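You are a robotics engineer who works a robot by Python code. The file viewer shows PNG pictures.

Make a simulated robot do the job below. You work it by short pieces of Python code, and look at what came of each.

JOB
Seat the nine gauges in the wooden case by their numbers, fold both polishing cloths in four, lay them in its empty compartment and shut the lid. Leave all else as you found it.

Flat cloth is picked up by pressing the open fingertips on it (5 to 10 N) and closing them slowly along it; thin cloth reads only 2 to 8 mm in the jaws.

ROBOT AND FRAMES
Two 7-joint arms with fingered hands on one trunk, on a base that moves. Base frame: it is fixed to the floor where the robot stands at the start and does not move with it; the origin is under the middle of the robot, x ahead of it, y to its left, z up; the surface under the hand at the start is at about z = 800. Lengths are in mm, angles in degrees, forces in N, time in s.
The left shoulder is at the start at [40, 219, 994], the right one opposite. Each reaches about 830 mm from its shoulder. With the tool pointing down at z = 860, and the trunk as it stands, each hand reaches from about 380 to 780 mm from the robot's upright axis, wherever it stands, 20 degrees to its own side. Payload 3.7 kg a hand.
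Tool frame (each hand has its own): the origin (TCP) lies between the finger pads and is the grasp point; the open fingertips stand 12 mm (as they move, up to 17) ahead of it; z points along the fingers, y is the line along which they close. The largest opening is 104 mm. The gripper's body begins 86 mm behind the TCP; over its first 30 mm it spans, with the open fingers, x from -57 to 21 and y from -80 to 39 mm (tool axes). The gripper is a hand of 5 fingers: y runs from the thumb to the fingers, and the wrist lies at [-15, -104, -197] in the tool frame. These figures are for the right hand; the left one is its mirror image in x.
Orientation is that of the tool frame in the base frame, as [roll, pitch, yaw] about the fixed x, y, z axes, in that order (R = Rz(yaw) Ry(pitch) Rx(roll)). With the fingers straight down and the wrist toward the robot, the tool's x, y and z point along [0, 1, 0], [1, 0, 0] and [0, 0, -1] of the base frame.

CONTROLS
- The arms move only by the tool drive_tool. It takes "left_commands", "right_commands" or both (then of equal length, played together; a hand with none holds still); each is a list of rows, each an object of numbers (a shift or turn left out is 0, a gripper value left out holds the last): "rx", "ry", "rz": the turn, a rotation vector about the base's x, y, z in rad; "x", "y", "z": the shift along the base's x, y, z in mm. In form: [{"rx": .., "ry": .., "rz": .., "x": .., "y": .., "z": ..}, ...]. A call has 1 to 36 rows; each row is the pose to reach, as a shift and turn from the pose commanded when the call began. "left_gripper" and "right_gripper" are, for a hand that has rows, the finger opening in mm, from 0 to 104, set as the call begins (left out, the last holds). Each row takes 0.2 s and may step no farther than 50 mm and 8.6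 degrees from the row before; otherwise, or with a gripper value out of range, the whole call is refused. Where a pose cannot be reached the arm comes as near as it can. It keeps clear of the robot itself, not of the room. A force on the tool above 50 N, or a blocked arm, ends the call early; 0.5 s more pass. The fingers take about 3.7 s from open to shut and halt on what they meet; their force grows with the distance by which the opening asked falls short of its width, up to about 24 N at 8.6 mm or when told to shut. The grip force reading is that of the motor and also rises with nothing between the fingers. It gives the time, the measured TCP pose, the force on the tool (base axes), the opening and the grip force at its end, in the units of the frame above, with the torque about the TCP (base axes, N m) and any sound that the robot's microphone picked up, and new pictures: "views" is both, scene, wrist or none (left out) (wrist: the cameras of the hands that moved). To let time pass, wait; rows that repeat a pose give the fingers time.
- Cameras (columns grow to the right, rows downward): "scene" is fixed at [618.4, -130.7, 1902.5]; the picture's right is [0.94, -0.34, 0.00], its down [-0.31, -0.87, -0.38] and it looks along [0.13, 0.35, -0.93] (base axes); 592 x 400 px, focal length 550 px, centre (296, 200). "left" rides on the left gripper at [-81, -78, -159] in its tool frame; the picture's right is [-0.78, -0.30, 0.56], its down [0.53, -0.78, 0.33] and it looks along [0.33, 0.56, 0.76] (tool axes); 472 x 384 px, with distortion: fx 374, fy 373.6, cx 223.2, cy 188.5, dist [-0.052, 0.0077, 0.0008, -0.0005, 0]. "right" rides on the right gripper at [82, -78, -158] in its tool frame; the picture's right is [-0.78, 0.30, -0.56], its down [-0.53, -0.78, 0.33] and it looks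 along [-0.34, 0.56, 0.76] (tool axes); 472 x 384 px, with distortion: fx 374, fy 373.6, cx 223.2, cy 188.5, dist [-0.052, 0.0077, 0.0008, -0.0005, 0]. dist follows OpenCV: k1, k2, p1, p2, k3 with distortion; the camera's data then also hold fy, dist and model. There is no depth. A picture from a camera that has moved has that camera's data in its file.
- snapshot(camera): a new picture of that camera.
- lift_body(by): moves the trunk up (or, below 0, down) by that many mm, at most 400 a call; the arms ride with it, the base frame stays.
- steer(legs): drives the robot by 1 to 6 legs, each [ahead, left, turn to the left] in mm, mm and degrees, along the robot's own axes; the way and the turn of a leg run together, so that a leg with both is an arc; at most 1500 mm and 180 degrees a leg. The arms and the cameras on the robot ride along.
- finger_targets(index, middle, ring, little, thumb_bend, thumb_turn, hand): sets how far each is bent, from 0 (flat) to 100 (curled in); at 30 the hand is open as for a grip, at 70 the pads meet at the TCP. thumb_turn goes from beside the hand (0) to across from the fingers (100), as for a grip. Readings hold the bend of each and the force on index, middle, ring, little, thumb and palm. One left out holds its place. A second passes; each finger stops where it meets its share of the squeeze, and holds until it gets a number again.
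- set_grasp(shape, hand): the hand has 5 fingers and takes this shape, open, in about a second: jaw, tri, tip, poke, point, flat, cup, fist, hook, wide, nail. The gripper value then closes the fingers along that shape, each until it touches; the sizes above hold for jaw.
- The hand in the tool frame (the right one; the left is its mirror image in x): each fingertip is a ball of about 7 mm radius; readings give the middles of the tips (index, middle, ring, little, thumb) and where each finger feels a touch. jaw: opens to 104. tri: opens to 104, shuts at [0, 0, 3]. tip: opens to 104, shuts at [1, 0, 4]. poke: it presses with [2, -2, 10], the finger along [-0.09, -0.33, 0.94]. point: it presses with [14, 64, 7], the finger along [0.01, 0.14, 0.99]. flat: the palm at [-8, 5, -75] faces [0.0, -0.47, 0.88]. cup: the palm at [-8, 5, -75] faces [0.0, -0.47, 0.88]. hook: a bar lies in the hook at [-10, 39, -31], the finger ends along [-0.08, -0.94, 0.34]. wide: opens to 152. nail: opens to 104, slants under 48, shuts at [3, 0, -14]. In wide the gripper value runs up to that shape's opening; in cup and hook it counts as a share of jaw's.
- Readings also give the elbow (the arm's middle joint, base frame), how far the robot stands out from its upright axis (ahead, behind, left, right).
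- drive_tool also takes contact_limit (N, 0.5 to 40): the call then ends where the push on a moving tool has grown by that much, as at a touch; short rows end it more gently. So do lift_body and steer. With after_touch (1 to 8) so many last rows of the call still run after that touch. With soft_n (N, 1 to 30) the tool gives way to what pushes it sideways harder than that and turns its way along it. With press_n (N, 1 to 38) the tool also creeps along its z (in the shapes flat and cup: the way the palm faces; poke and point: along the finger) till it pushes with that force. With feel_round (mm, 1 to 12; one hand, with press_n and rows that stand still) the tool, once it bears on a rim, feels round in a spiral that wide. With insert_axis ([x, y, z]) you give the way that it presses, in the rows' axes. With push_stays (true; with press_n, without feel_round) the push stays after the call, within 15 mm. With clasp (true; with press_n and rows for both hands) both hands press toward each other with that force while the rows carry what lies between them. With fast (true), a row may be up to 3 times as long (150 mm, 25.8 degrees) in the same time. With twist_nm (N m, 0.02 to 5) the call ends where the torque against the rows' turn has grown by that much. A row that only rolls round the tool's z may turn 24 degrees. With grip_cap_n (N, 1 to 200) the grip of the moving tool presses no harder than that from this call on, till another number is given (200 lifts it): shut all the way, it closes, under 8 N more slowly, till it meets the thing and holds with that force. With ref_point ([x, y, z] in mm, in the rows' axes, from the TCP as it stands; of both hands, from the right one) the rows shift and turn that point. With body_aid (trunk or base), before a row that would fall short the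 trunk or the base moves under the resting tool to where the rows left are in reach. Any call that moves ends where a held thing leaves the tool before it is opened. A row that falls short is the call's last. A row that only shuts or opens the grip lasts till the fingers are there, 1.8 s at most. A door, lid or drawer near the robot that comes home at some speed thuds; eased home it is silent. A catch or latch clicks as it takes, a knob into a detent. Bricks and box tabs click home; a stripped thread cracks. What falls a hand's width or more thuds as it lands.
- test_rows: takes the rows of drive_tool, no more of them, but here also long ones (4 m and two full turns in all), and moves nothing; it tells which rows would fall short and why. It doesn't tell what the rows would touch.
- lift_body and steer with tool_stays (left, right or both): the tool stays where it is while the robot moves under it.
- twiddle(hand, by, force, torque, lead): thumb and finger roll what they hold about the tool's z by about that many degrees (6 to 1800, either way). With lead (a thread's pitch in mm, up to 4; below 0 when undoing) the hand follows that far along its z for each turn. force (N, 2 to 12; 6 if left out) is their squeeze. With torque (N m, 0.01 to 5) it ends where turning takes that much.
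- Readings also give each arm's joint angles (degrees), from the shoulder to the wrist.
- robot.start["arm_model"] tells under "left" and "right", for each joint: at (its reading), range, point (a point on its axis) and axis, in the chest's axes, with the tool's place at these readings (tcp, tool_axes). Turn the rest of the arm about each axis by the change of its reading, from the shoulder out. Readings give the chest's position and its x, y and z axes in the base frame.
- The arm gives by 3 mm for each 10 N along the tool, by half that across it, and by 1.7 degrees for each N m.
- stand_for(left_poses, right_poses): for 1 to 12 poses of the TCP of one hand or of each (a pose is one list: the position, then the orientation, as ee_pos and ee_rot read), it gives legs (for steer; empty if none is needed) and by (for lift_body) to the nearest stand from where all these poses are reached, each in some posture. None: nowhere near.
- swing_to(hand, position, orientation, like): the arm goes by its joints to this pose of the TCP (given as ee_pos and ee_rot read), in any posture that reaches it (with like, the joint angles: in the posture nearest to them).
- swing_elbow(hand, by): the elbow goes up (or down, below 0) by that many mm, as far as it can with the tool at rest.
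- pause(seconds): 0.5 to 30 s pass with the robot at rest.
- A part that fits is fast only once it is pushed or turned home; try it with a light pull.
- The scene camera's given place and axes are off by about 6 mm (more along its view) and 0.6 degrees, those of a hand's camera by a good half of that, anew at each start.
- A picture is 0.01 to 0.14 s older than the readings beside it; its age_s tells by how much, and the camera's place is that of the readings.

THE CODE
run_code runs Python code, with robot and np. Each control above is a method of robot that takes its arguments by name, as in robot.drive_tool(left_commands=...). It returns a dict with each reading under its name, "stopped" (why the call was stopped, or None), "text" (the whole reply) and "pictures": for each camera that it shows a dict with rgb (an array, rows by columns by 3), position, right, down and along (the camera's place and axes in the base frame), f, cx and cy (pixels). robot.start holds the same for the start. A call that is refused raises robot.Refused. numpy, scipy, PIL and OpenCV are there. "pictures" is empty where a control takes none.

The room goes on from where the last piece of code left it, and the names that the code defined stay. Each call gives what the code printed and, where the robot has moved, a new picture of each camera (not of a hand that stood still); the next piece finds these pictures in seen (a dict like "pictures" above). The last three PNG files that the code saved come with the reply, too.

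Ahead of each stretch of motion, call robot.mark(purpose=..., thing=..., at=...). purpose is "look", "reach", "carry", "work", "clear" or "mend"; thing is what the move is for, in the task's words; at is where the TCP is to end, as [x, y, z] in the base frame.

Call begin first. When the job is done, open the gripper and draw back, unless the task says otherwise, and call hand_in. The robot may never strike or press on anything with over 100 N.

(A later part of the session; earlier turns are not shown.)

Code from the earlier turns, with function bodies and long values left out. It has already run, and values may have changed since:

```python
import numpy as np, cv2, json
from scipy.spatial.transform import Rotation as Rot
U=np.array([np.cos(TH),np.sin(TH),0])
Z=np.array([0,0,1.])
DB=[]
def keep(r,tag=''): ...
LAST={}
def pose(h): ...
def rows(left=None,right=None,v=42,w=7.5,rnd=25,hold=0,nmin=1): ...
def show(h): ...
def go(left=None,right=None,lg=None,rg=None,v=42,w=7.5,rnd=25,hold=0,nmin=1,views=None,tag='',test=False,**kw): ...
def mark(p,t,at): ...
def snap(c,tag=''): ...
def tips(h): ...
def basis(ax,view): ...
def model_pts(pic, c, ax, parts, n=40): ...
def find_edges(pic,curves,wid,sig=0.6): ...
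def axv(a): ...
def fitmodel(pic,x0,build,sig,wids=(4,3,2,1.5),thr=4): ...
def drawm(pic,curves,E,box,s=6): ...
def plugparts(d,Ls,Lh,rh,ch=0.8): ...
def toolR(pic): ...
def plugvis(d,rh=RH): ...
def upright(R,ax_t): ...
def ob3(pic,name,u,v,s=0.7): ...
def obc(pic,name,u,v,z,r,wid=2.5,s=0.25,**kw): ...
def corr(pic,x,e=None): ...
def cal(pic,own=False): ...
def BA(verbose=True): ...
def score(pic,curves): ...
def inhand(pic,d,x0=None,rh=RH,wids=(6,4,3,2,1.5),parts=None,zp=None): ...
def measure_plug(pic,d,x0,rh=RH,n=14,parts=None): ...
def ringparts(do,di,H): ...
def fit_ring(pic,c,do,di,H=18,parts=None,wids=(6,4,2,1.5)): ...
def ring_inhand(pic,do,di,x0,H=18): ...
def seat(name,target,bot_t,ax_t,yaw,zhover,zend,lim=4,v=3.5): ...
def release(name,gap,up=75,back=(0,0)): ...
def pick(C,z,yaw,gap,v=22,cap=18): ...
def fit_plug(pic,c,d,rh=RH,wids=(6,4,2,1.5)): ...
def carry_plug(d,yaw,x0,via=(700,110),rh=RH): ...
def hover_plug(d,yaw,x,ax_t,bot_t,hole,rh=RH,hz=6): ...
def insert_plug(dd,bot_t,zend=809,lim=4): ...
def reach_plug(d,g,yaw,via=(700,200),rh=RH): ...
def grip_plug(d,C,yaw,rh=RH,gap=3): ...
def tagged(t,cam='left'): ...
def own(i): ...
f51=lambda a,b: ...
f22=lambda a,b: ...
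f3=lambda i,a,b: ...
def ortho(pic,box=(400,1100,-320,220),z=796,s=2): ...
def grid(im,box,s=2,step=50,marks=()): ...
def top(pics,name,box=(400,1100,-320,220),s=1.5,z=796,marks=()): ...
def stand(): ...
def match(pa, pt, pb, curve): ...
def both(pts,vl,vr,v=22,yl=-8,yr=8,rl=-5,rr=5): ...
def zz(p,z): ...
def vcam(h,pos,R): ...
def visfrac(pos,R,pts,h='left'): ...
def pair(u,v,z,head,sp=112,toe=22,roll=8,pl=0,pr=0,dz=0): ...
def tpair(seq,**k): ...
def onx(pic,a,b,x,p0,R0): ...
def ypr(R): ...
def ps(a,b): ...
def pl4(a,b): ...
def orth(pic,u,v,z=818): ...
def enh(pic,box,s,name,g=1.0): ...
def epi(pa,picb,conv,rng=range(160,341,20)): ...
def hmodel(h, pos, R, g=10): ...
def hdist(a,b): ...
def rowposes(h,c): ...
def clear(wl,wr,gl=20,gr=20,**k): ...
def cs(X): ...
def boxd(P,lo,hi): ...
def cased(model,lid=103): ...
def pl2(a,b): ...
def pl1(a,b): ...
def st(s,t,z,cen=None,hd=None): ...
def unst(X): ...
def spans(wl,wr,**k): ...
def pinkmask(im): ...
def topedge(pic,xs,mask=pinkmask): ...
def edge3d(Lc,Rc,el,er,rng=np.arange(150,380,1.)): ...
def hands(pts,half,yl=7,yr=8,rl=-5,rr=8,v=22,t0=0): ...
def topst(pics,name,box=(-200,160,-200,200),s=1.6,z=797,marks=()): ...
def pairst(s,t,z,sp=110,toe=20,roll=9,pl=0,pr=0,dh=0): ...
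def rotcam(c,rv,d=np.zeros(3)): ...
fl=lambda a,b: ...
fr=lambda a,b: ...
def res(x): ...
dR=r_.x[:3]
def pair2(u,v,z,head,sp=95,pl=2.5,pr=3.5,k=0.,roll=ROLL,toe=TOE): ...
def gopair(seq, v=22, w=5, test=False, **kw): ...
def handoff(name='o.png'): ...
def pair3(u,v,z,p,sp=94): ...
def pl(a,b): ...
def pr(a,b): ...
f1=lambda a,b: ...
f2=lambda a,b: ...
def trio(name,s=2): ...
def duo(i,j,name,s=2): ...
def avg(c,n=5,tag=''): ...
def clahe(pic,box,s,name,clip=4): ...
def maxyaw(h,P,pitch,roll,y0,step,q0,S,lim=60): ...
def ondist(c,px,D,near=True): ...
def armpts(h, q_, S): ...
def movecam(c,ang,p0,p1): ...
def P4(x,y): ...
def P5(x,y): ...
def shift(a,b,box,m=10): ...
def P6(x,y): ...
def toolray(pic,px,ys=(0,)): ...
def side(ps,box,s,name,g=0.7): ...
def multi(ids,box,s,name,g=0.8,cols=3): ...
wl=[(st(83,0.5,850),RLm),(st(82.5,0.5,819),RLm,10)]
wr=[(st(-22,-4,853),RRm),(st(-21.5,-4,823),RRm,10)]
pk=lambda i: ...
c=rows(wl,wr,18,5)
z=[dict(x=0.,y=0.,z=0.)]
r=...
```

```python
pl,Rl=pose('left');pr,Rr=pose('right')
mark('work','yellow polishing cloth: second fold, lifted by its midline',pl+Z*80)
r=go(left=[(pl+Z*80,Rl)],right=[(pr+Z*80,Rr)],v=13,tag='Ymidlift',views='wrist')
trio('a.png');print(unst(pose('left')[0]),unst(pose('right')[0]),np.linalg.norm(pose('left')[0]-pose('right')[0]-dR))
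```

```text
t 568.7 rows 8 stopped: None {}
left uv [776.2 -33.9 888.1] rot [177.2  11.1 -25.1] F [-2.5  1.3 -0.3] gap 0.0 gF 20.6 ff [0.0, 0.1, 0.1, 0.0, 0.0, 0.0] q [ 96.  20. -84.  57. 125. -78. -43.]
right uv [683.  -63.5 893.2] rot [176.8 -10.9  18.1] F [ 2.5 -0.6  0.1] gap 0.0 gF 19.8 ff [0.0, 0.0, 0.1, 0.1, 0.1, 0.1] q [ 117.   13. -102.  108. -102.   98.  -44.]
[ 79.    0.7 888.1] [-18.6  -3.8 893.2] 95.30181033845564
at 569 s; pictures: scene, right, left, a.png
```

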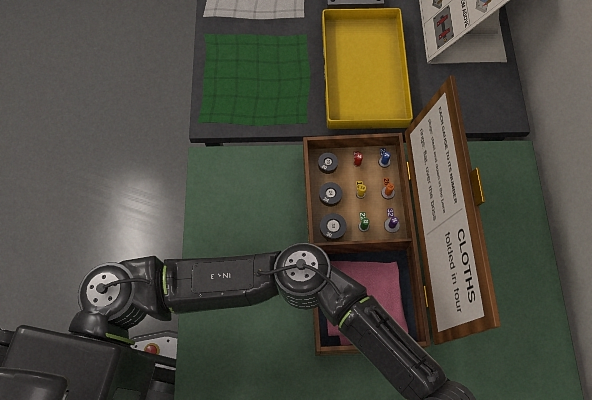

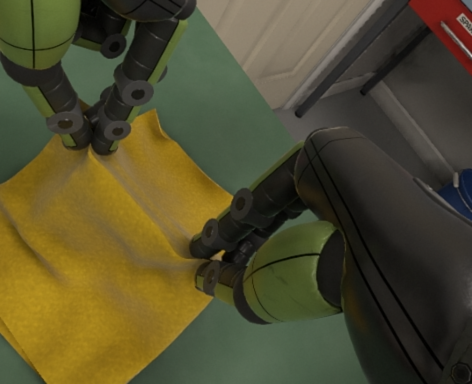

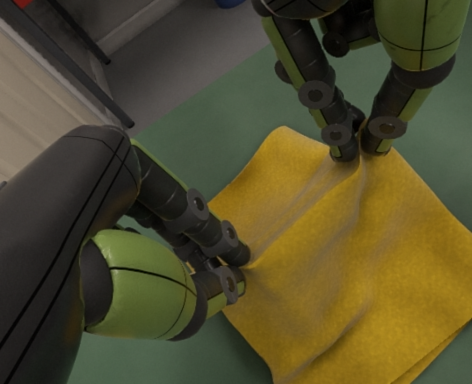

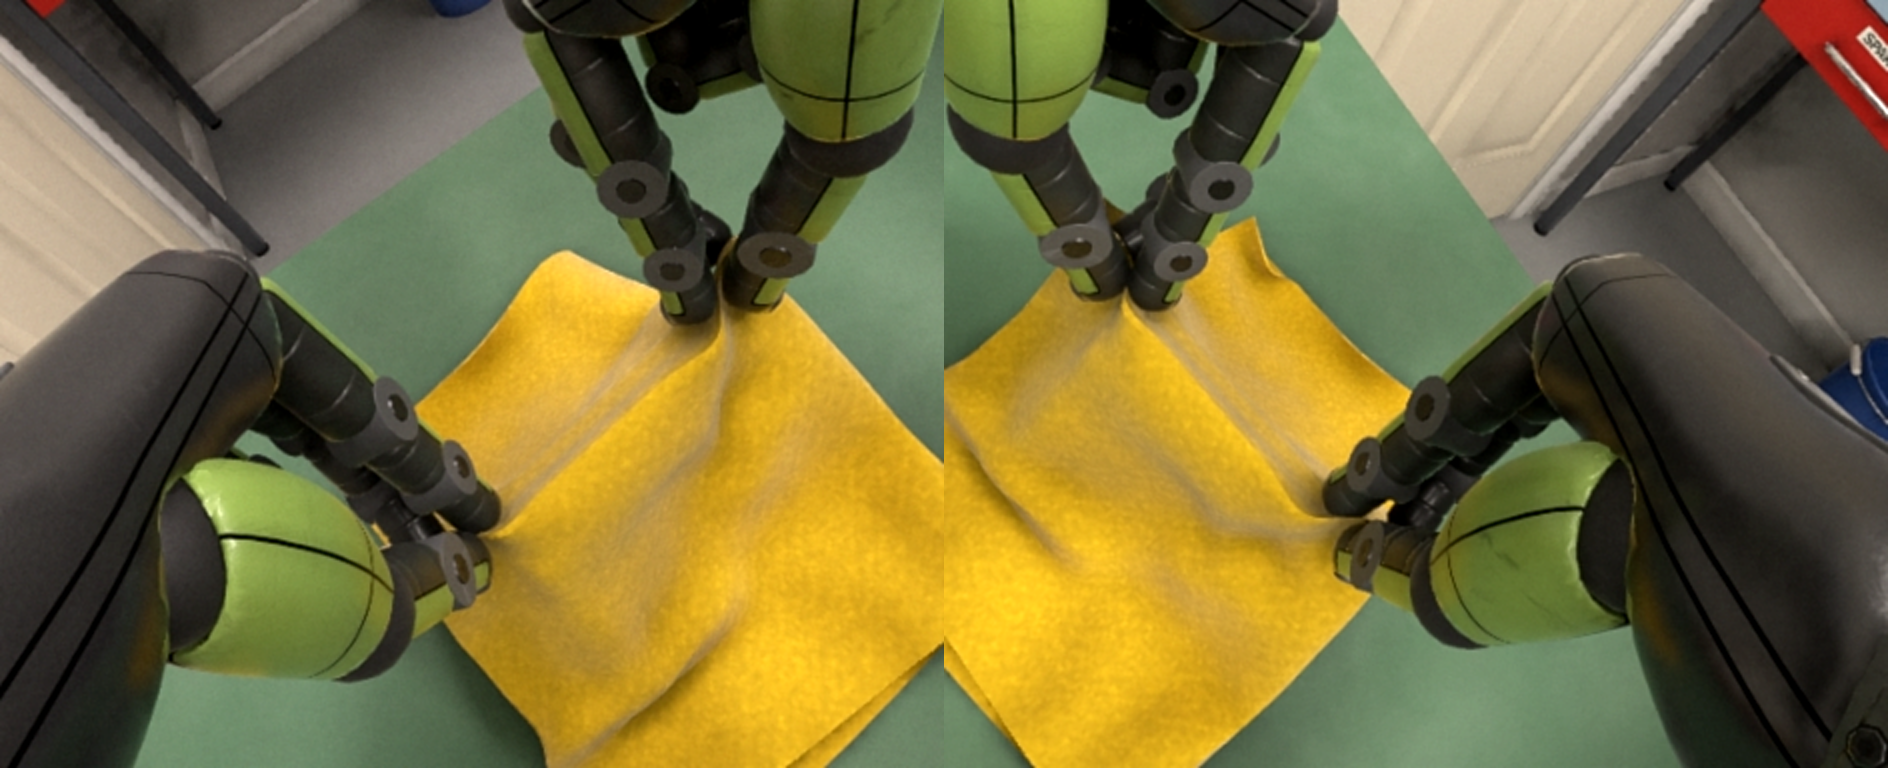

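```python
seq=[pair2(728,-45,950,-75,94,k=1),pair2(715,-38,1000,-70,93,k=1)]
mark('work','yellow polishing cloth: second fold, lifted by its midline',seq[-1][0][0])
r=gopair(seq,v=15,w=4,tag='Yhang4',views='wrist')
snap('left','Yhang4');snap('right','Yhang4');trio('a.png');duo(218,217,'b.png')
```

```text
t 571.2 rows 10 stopped: None
left uv [ 759.6  -21.3 1001.1] rot [177.6  10.9 -19.9] F [-1.4  1.  -0.4] gap 0.0 gF 19.5 ff [0.0, 0.0, 0.0, 0.2, 0.0, 0.0] q [107.  21. -82.  58. 127. -84. -32.]
right uv [ 669.2  -60.  1005.3] rot [176.3 -10.9  23.3] F [ 1.7 -0.2  0. ] gap 0.0 gF 19.9 ff [0.0, 0.0, 0.1, 0.1, 0.1, 0.0] q [130.  15. -96. 103. -92.  99. -58.]
at 572 s; pictures: scene, right, left, a.png, b.png
```

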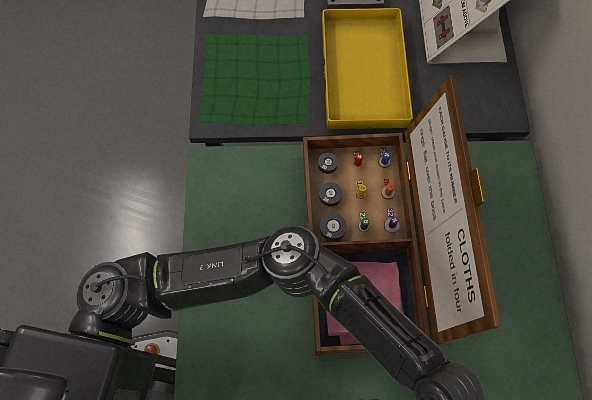

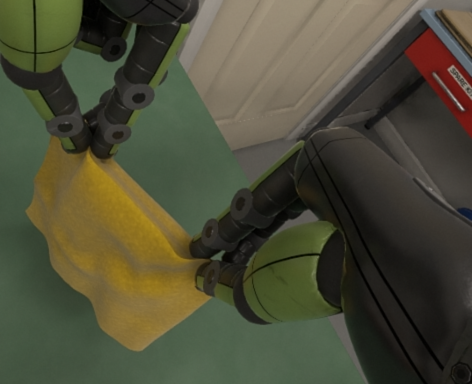

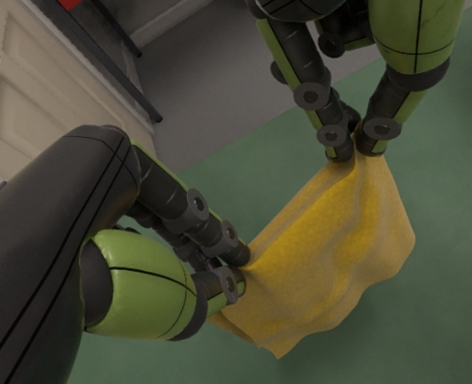

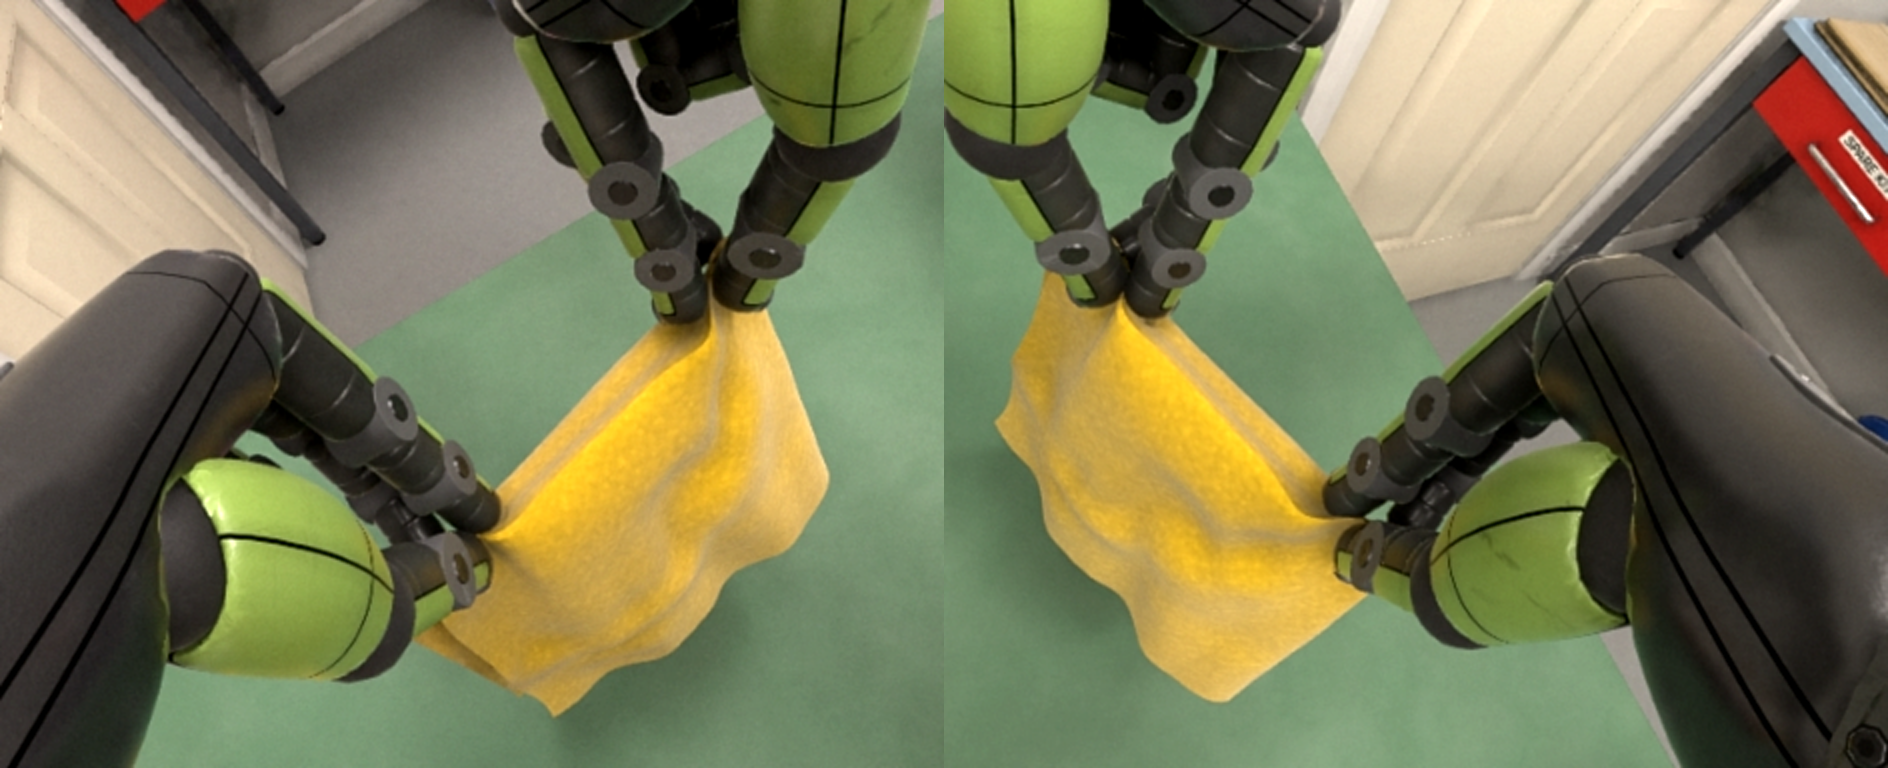

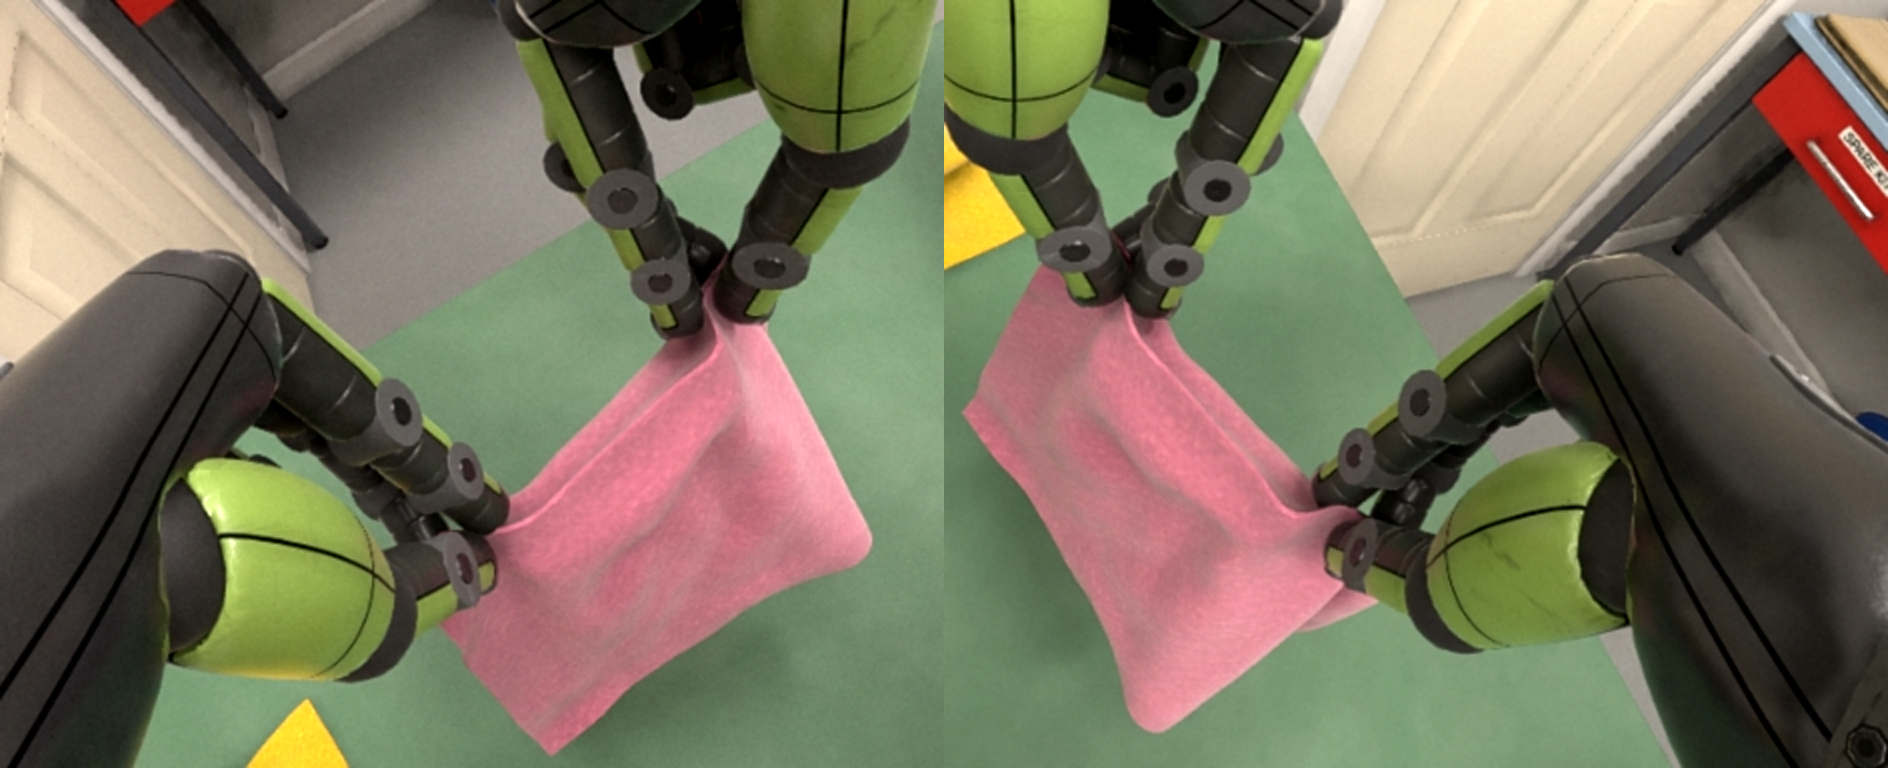

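```python
seq=[pair2(650,100,1040,-35,93,k=.5),pair2(608,230,1040,-5,93),pair2(606,288,1015,2,93)]
gopair(seq,v=24,w=5,test=True)
mark('carry','folded yellow polishing cloth to the empty compartment',seq[-1][0][0])
r=gopair(seq,v=24,w=5,tag='Yfront',hold=1)
snap('left','Yfront');snap('right','Yfront');snap('scene','Yfront');trio('a.png');side([DB[219],LAST['scene']],(240,200,440,384),4,'b.png',0.8)
```

```text
rows 19 span [98, 96, 95, 94, 93, 93, 94, 94, 95, 93, 92, 91, 91, 92, 92, 93, 93, 93, 93]
hand gap (np.float64(20.9), 29, 29)
left {'back': (225, 1), 'front': (134, 1), 'right': (152, 1), 'div': (146, 1), 'gauges': (151, 1), 'lid': (128, 28), 'table': (195,)}
right {'back': (262, 3), 'front': (134, 1), 'right': (142, 1), 'div': (193, 0), 'gauges': (199, 0), 'lid': (247, 5), 'table': (200,)}
every row is in reach
t 577.4 rows 19 stopped: None
left uv [ 604.7  334.7 1015. ] rot [177.5  10.8  52.2] F [ 0.2  0.6 -0.3] gap 0.0 gF 20.2 ff [0.0, 0.0, 0.1, 0.0, 0.0, 0.0] q [132.  95. -78. 125. 108. -95.  34.]
right uv [ 608.6  240.5 1014.6] rot [176.5 -11.3  95. ] F [-0.1 -0.1 -0.1] gap 0.0 gF 20.3 ff [0.0, 0.0, 0.0, 0.0, 0.0, 0.0] q [ 130.  -10.  -87.   86.  -84.   62. -107.]
at 578 s; pictures: scene, right, left, a.png, b.png
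```

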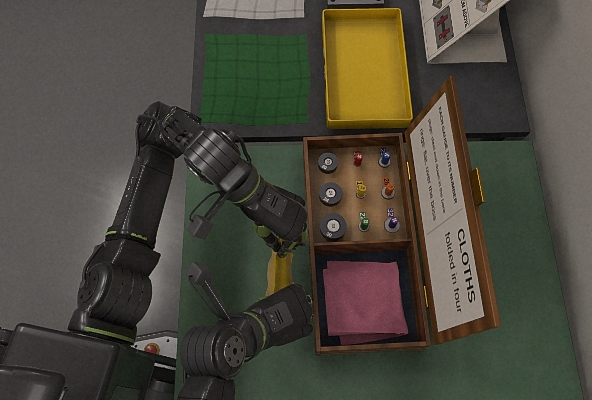

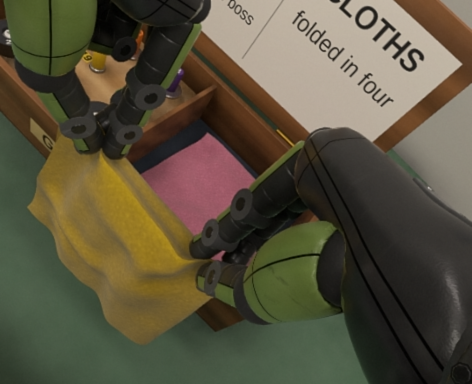

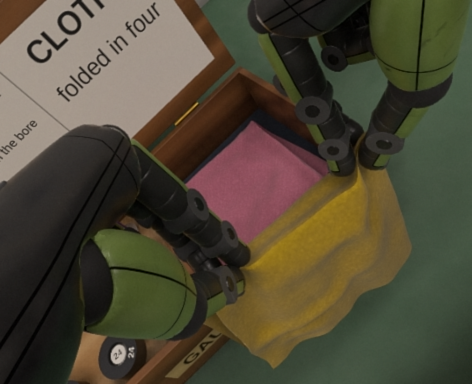

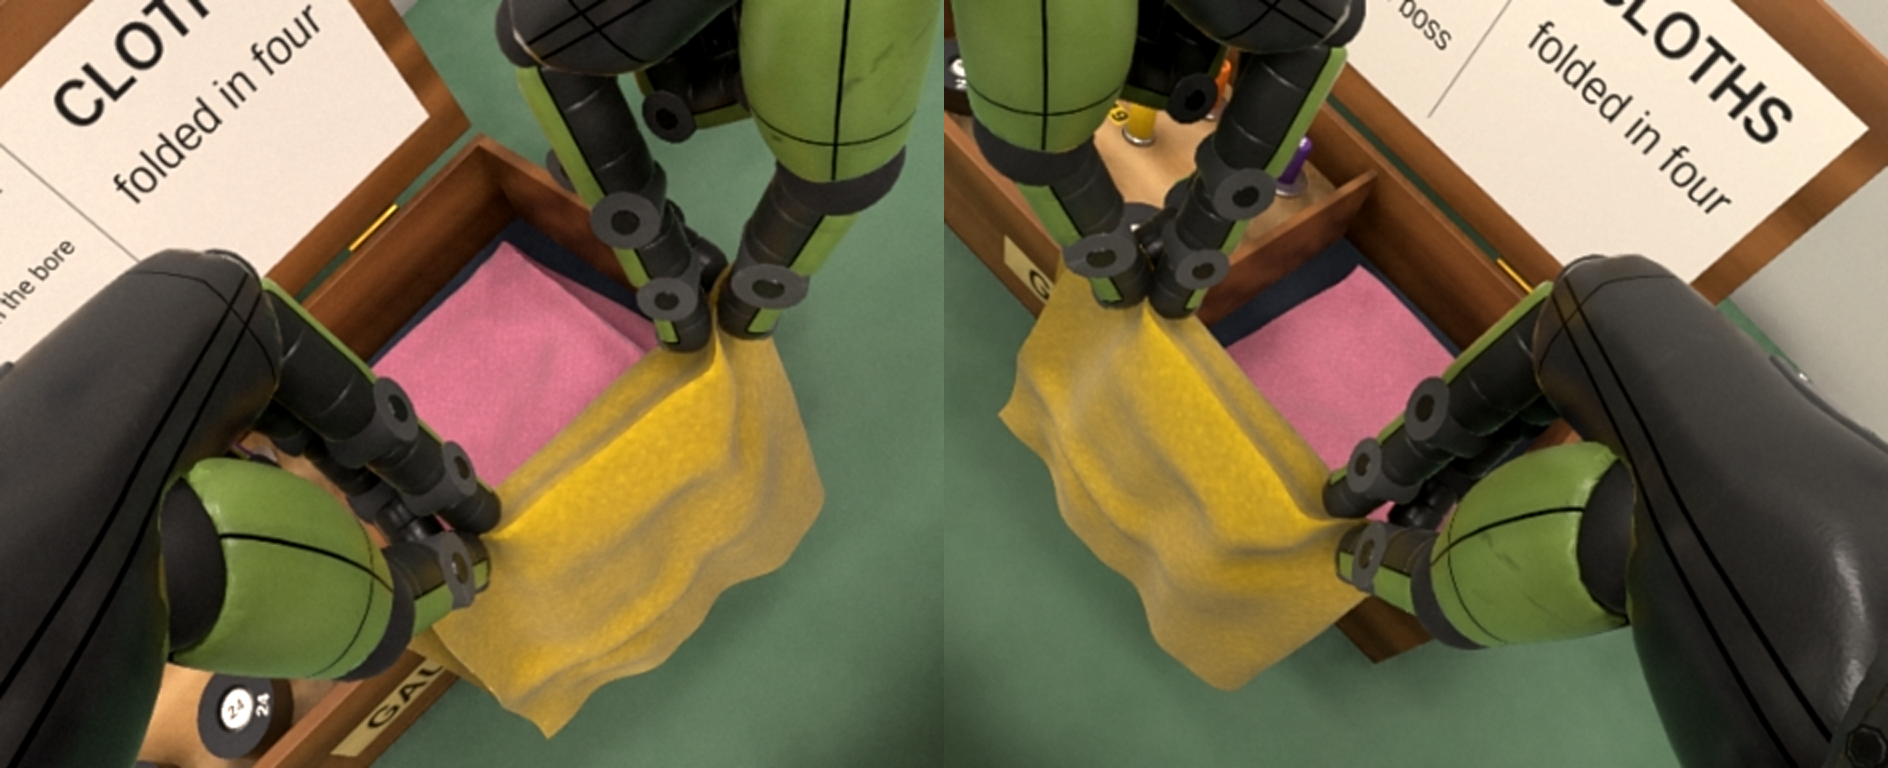

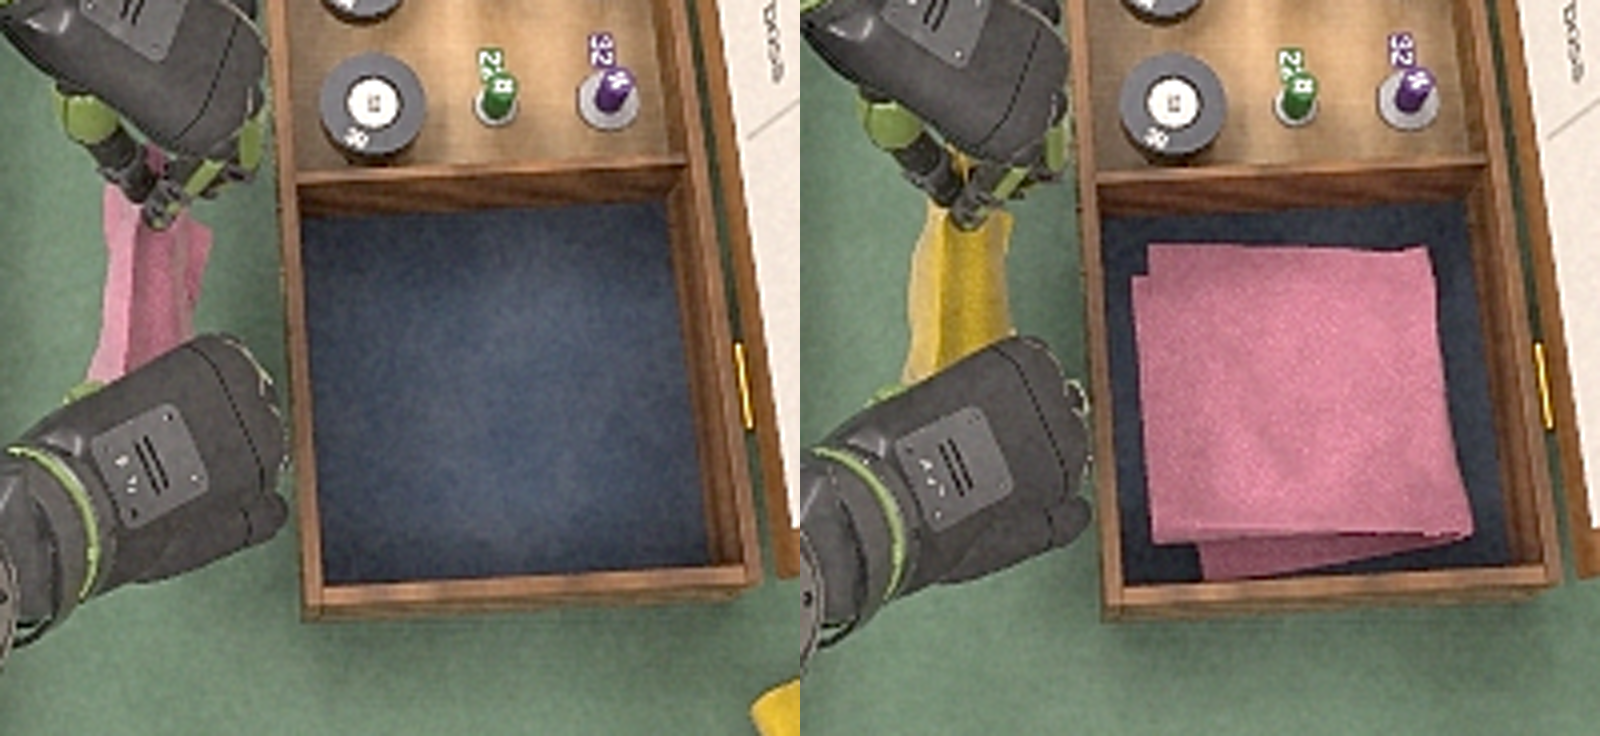

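```python
seq=[pair2(612,288,960,2,94),pair2(635,288,922,2,94),pair2(672,288,908,2,94),pair2(740,289,899,2,94),pair2(785,289,882,2,94,4,4)]
gopair(seq,v=16,w=5,test=True)
mark('carry','folded yellow polishing cloth into the compartment',seq[-1][0][0])
r=gopair(seq,v=16,w=5,tag='Ysweep',hold=1)
snap('left','Ysweep');snap('right','Ysweep');snap('scene','Ysweep');trio('a.png');side([DB[222],LAST['scene']],(280,200,440,384),5,'b.png',0.8)
```

```text
rows 18 span [94, 94, 94, 94, 94, 94, 94, 94, 94, 94, 94, 94, 94, 94, 94, 94, 94, 94]
hand gap (np.float64(23.5), 29, 29)
left {'back': (42, 3), 'front': (24, 18), 'right': (126, 2), 'div': (36, 1), 'gauges': (41, 1), 'lid': (44, 5), 'table': (75,)}
right {'back': (41, 3), 'front': (23, 18), 'right': (36, 19), 'div': (124, 2), 'gauges': (129, 2), 'lid': (43, 5), 'table': (75,)}
every row is in reach
t 582.5 rows 18 stopped: None
left uv [783.5 335.6 881.3] rot [176.   11.3  51.5] F [ 0.2  0.6 -0.2] gap 0.0 gF 20.2 ff [0.0, 0.1, 0.0, 0.1, 0.1, 0.0] q [ 114.   85. -102.  105.   94.  -58.   17.]
right uv [786.8 242.4 881.9] rot [176.  -10.7  95.5] F [-0.1 -0.2  0.1] gap 0.0 gF 20.1 ff [0.0, 0.0, 0.0, 0.1, 0.0, 0.0] q [ 102.  -21.  -92.   51.  -97.   54. -135.]
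at 583 s; pictures: scene, right, left, a.png, b.png
```

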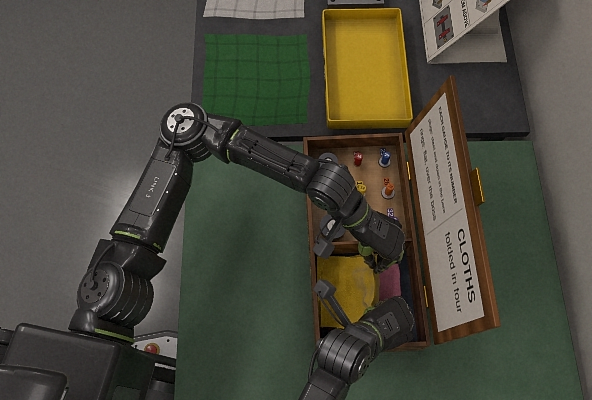

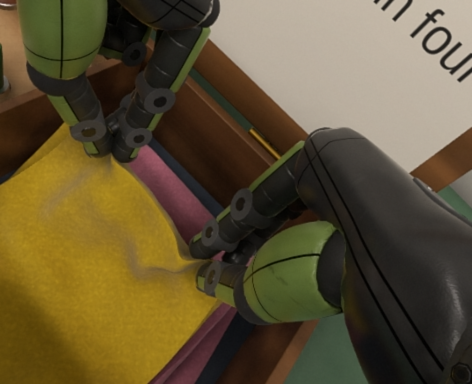

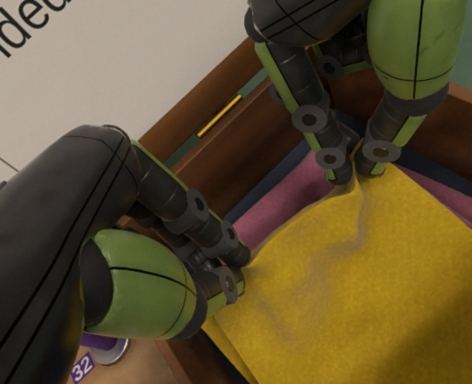

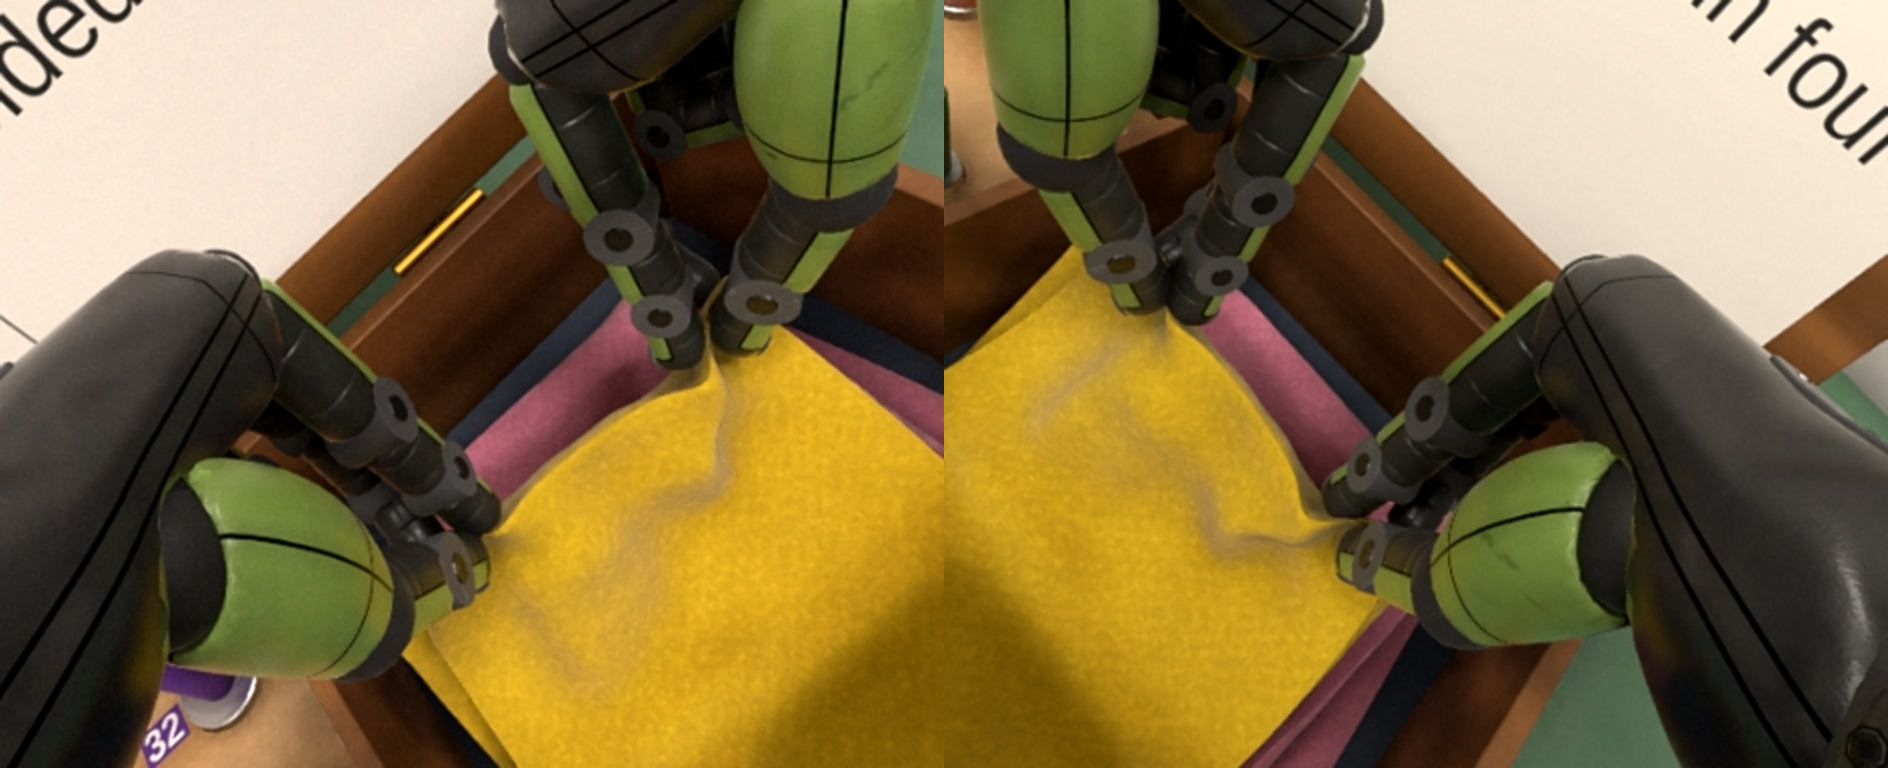

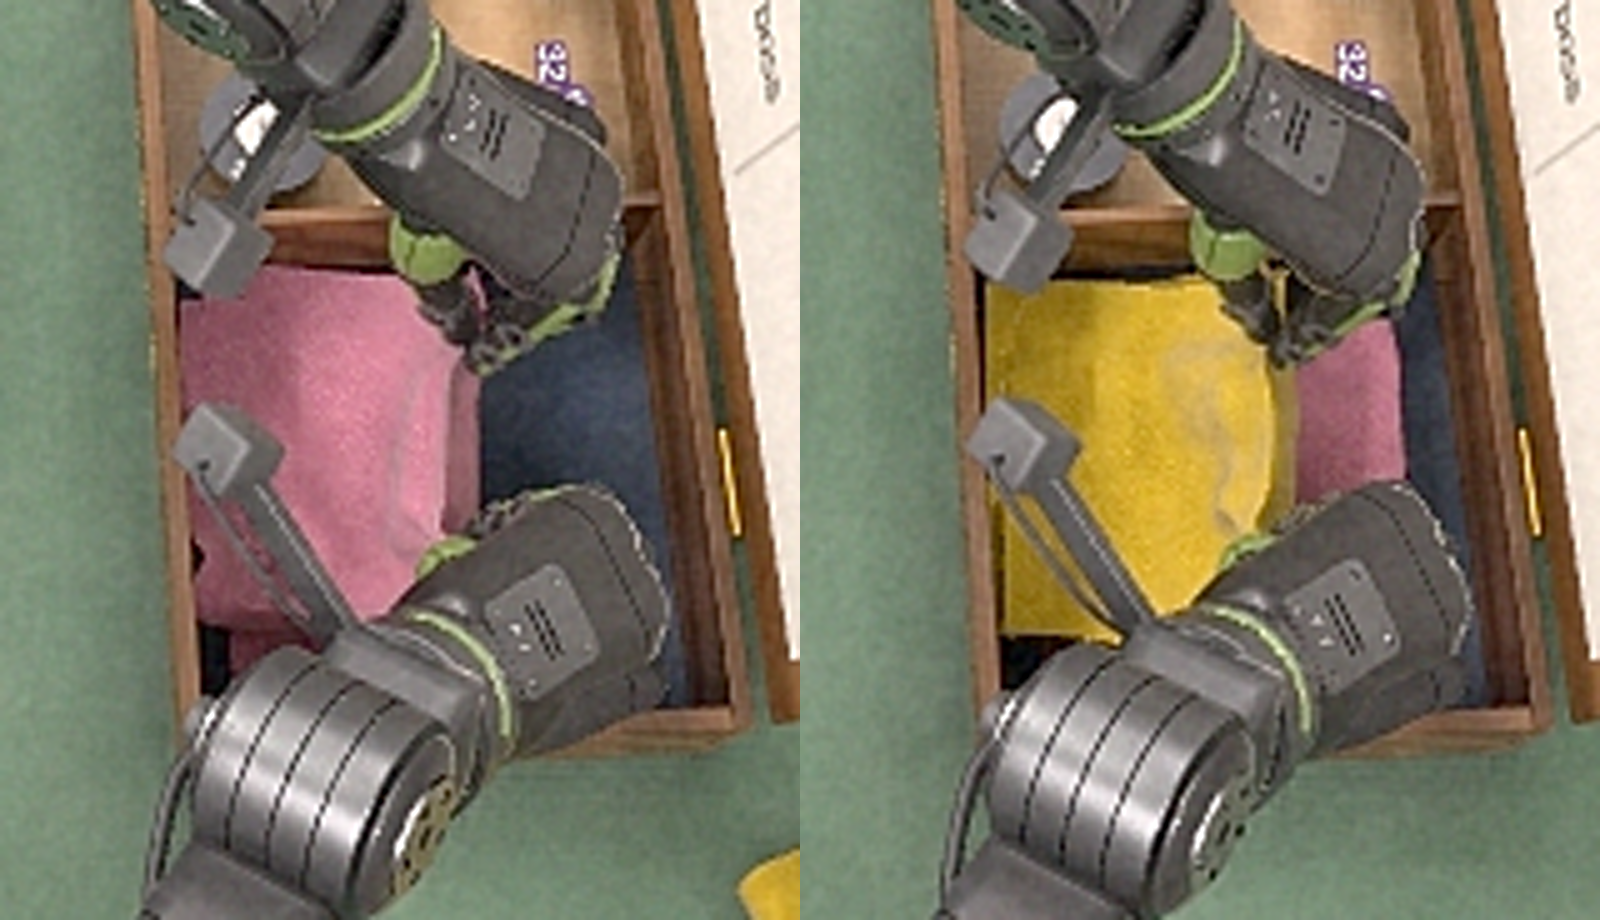

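```python
seq=[pair3(804,288,872,9,88),pair3(810,287,855,13,88)]
gopair(seq,v=8,w=4,test=True)
mark('carry','folded yellow polishing cloth into the compartment',seq[-1][0][0])
r=gopair(seq,v=8,w=4,tag='Ydown',hold=1,contact_limit=4)
snap('left','Ydown');snap('right','Ydown');snap('scene','Ydown');trio('a.png');side([DB[225],LAST['scene']],(280,200,440,384),5,'b.png',0.8)
```

```text
rows 8 span [94, 95, 96, 97, 97, 98, 98, 98]
hand gap (np.float64(26.4), 29, 29)
left {'back': (16, 3), 'front': (78, 21), 'right': (119, 2), 'div': (21, 13), 'gauges': (24, 16), 'lid': (21, 5), 'table': (49,)}
right {'back': (10, 3), 'front': (85, 21), 'right': (12, 13), 'div': (124, 2), 'gauges': (130, 2), 'lid': (16, 5), 'table': (52,)}
every row is in reach
t 585.0 rows 8 stopped: None
left uv [808.4 331.2 855.3] rot [166.7   8.5  50.3] F [0.1 0.9 0.1] gap 0.0 gF 20.0 ff [0.0, 0.0, 0.1, 0.0, 0.0, 0.0] q [ 109.   87. -105.  108.   86.  -43.   19.]
right uv [816.2 234.5 858.9] rot [166.7  -8.9  96.7] F [-0.2  0.   0. ] gap 0.0 gF 19.7 ff [0.0, 0.0, 0.0, 0.0, 0.0, 0.0] q [  97.  -18.  -94.   56. -112.   45. -127.]
at 585 s; pictures: scene, right, left, a.png, b.png
```

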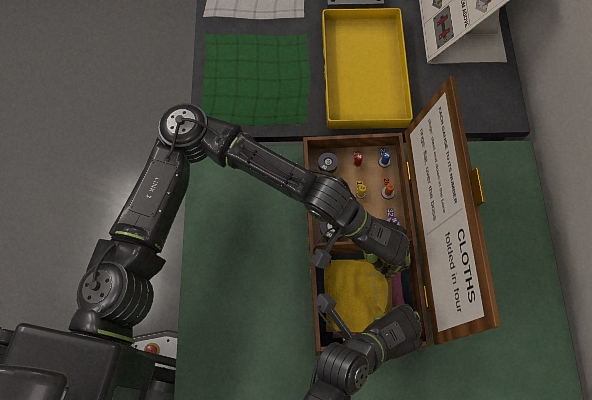

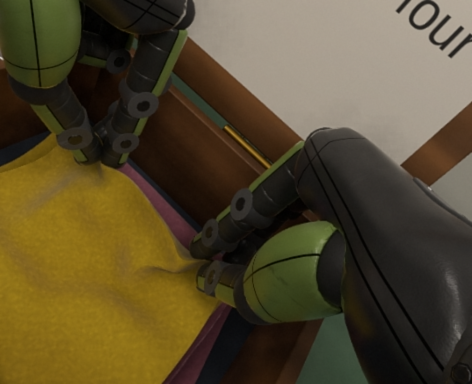

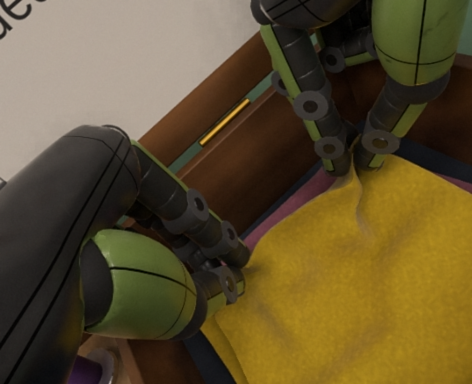

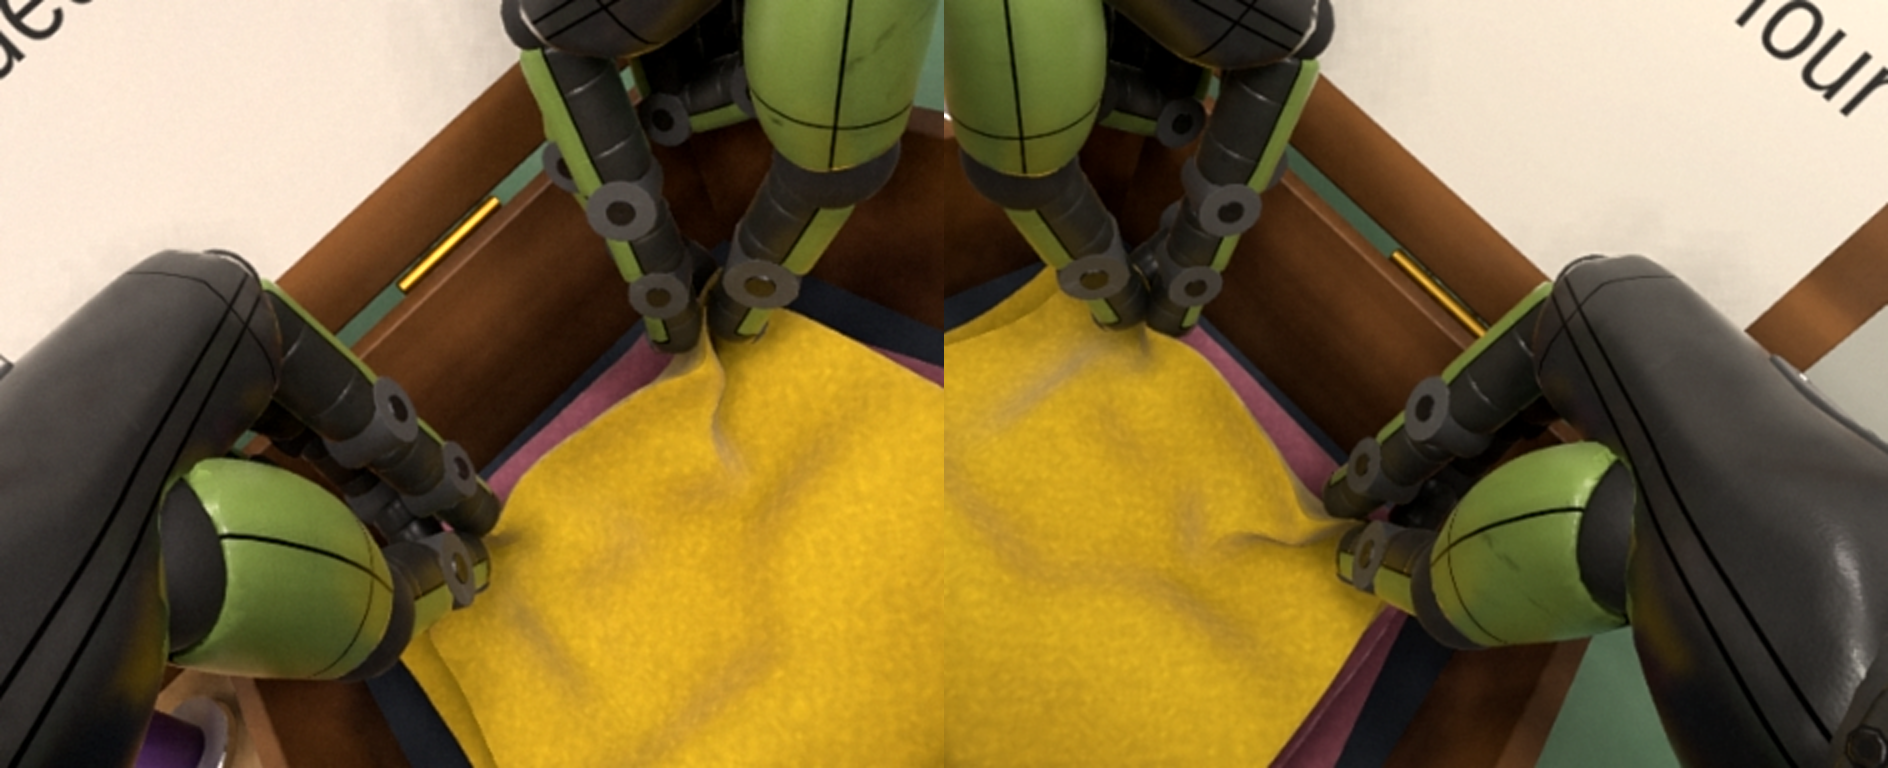

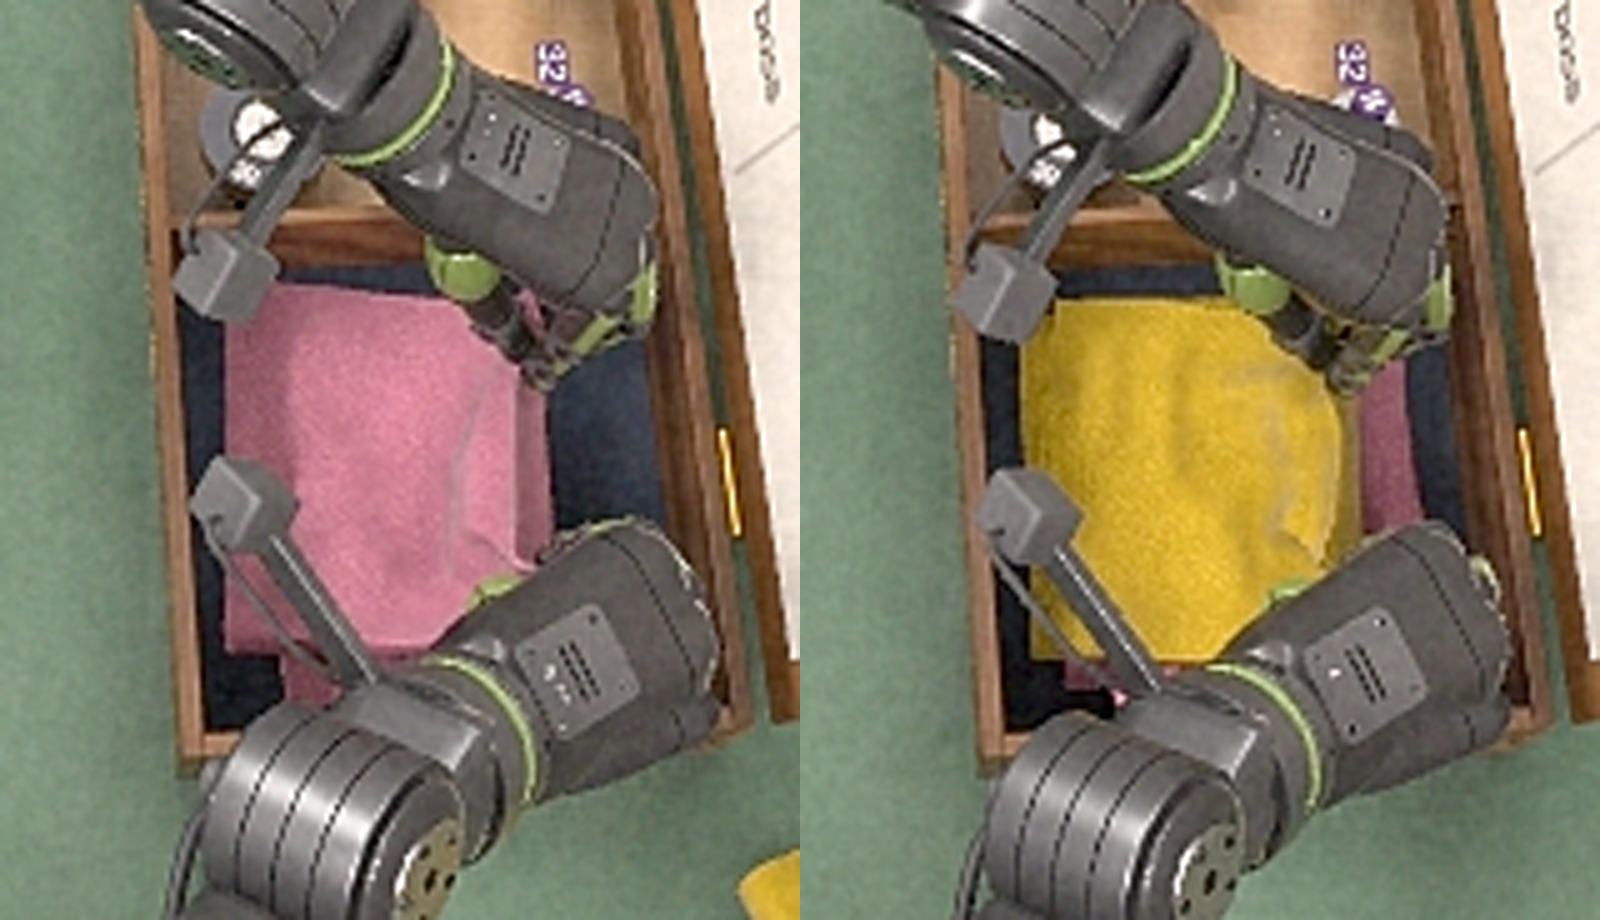

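```python
pl,Rl=pose('left');pr,Rr=pose('right')
mark('clear','folded yellow polishing cloth',pl+Z*60-U*10)
r=go(left=[(pl,Rl)],right=[(pr,Rr)],lg=16,rg=16,hold=3,tag='Yrel2')
r=go(left=[(pl+Z*62-U*10,Rl)],right=[(pr+Z*62-U*10,Rr)],v=13,tag='Ydone',views='both')
trio('a.png');enh(LAST['scene'],(280,200,440,384),5,'b.png',0.8)
```

```text
t 586.6 rows 4 stopped: None {}
left uv [808.4 331.2 855.5] rot [166.6   8.5  50.3] F [0.1 0.9 0.1] gap 18.5 gF 0.1 ff [0.0, 0.0, 0.0, 0.1, 0.0, 0.1] q [ 109.   87. -105.  108.   86.  -43.   19.]
right uv [816.4 234.4 858.5] rot [166.7  -8.9  96.7] F [-0.2 -0.4  0. ] gap 17.8 gF 0.0 ff [0.0, 0.1, 0.1, 0.0, 0.0, 0.0] q [  97.  -18.  -94.   56. -112.   45. -127.]
t 588.3 rows 6 stopped: None {}
left uv [798.6 331.6 917.1] rot [166.7   8.6  50.4] F [ 0.5  0.8 -0.2] gap 18.5 gF 0.0 ff [0.1, 0.1, 0.1, 0.1, 0.0, 0.0] q [114.  87. -98. 108.  90. -54.  19.]
right uv [805.7 233.8 921.2] rot [166.7  -9.1  96.7] F [ 0.  -0.2 -0.1] gap 17.8 gF 0.1 ff [0.0, 0.0, 0.1, 0.0, 0.1, 0.0] q [ 103.  -18.  -90.   57. -107.   50. -129.]
at 588 s; pictures: scene, right, left, a.png, b.png
```

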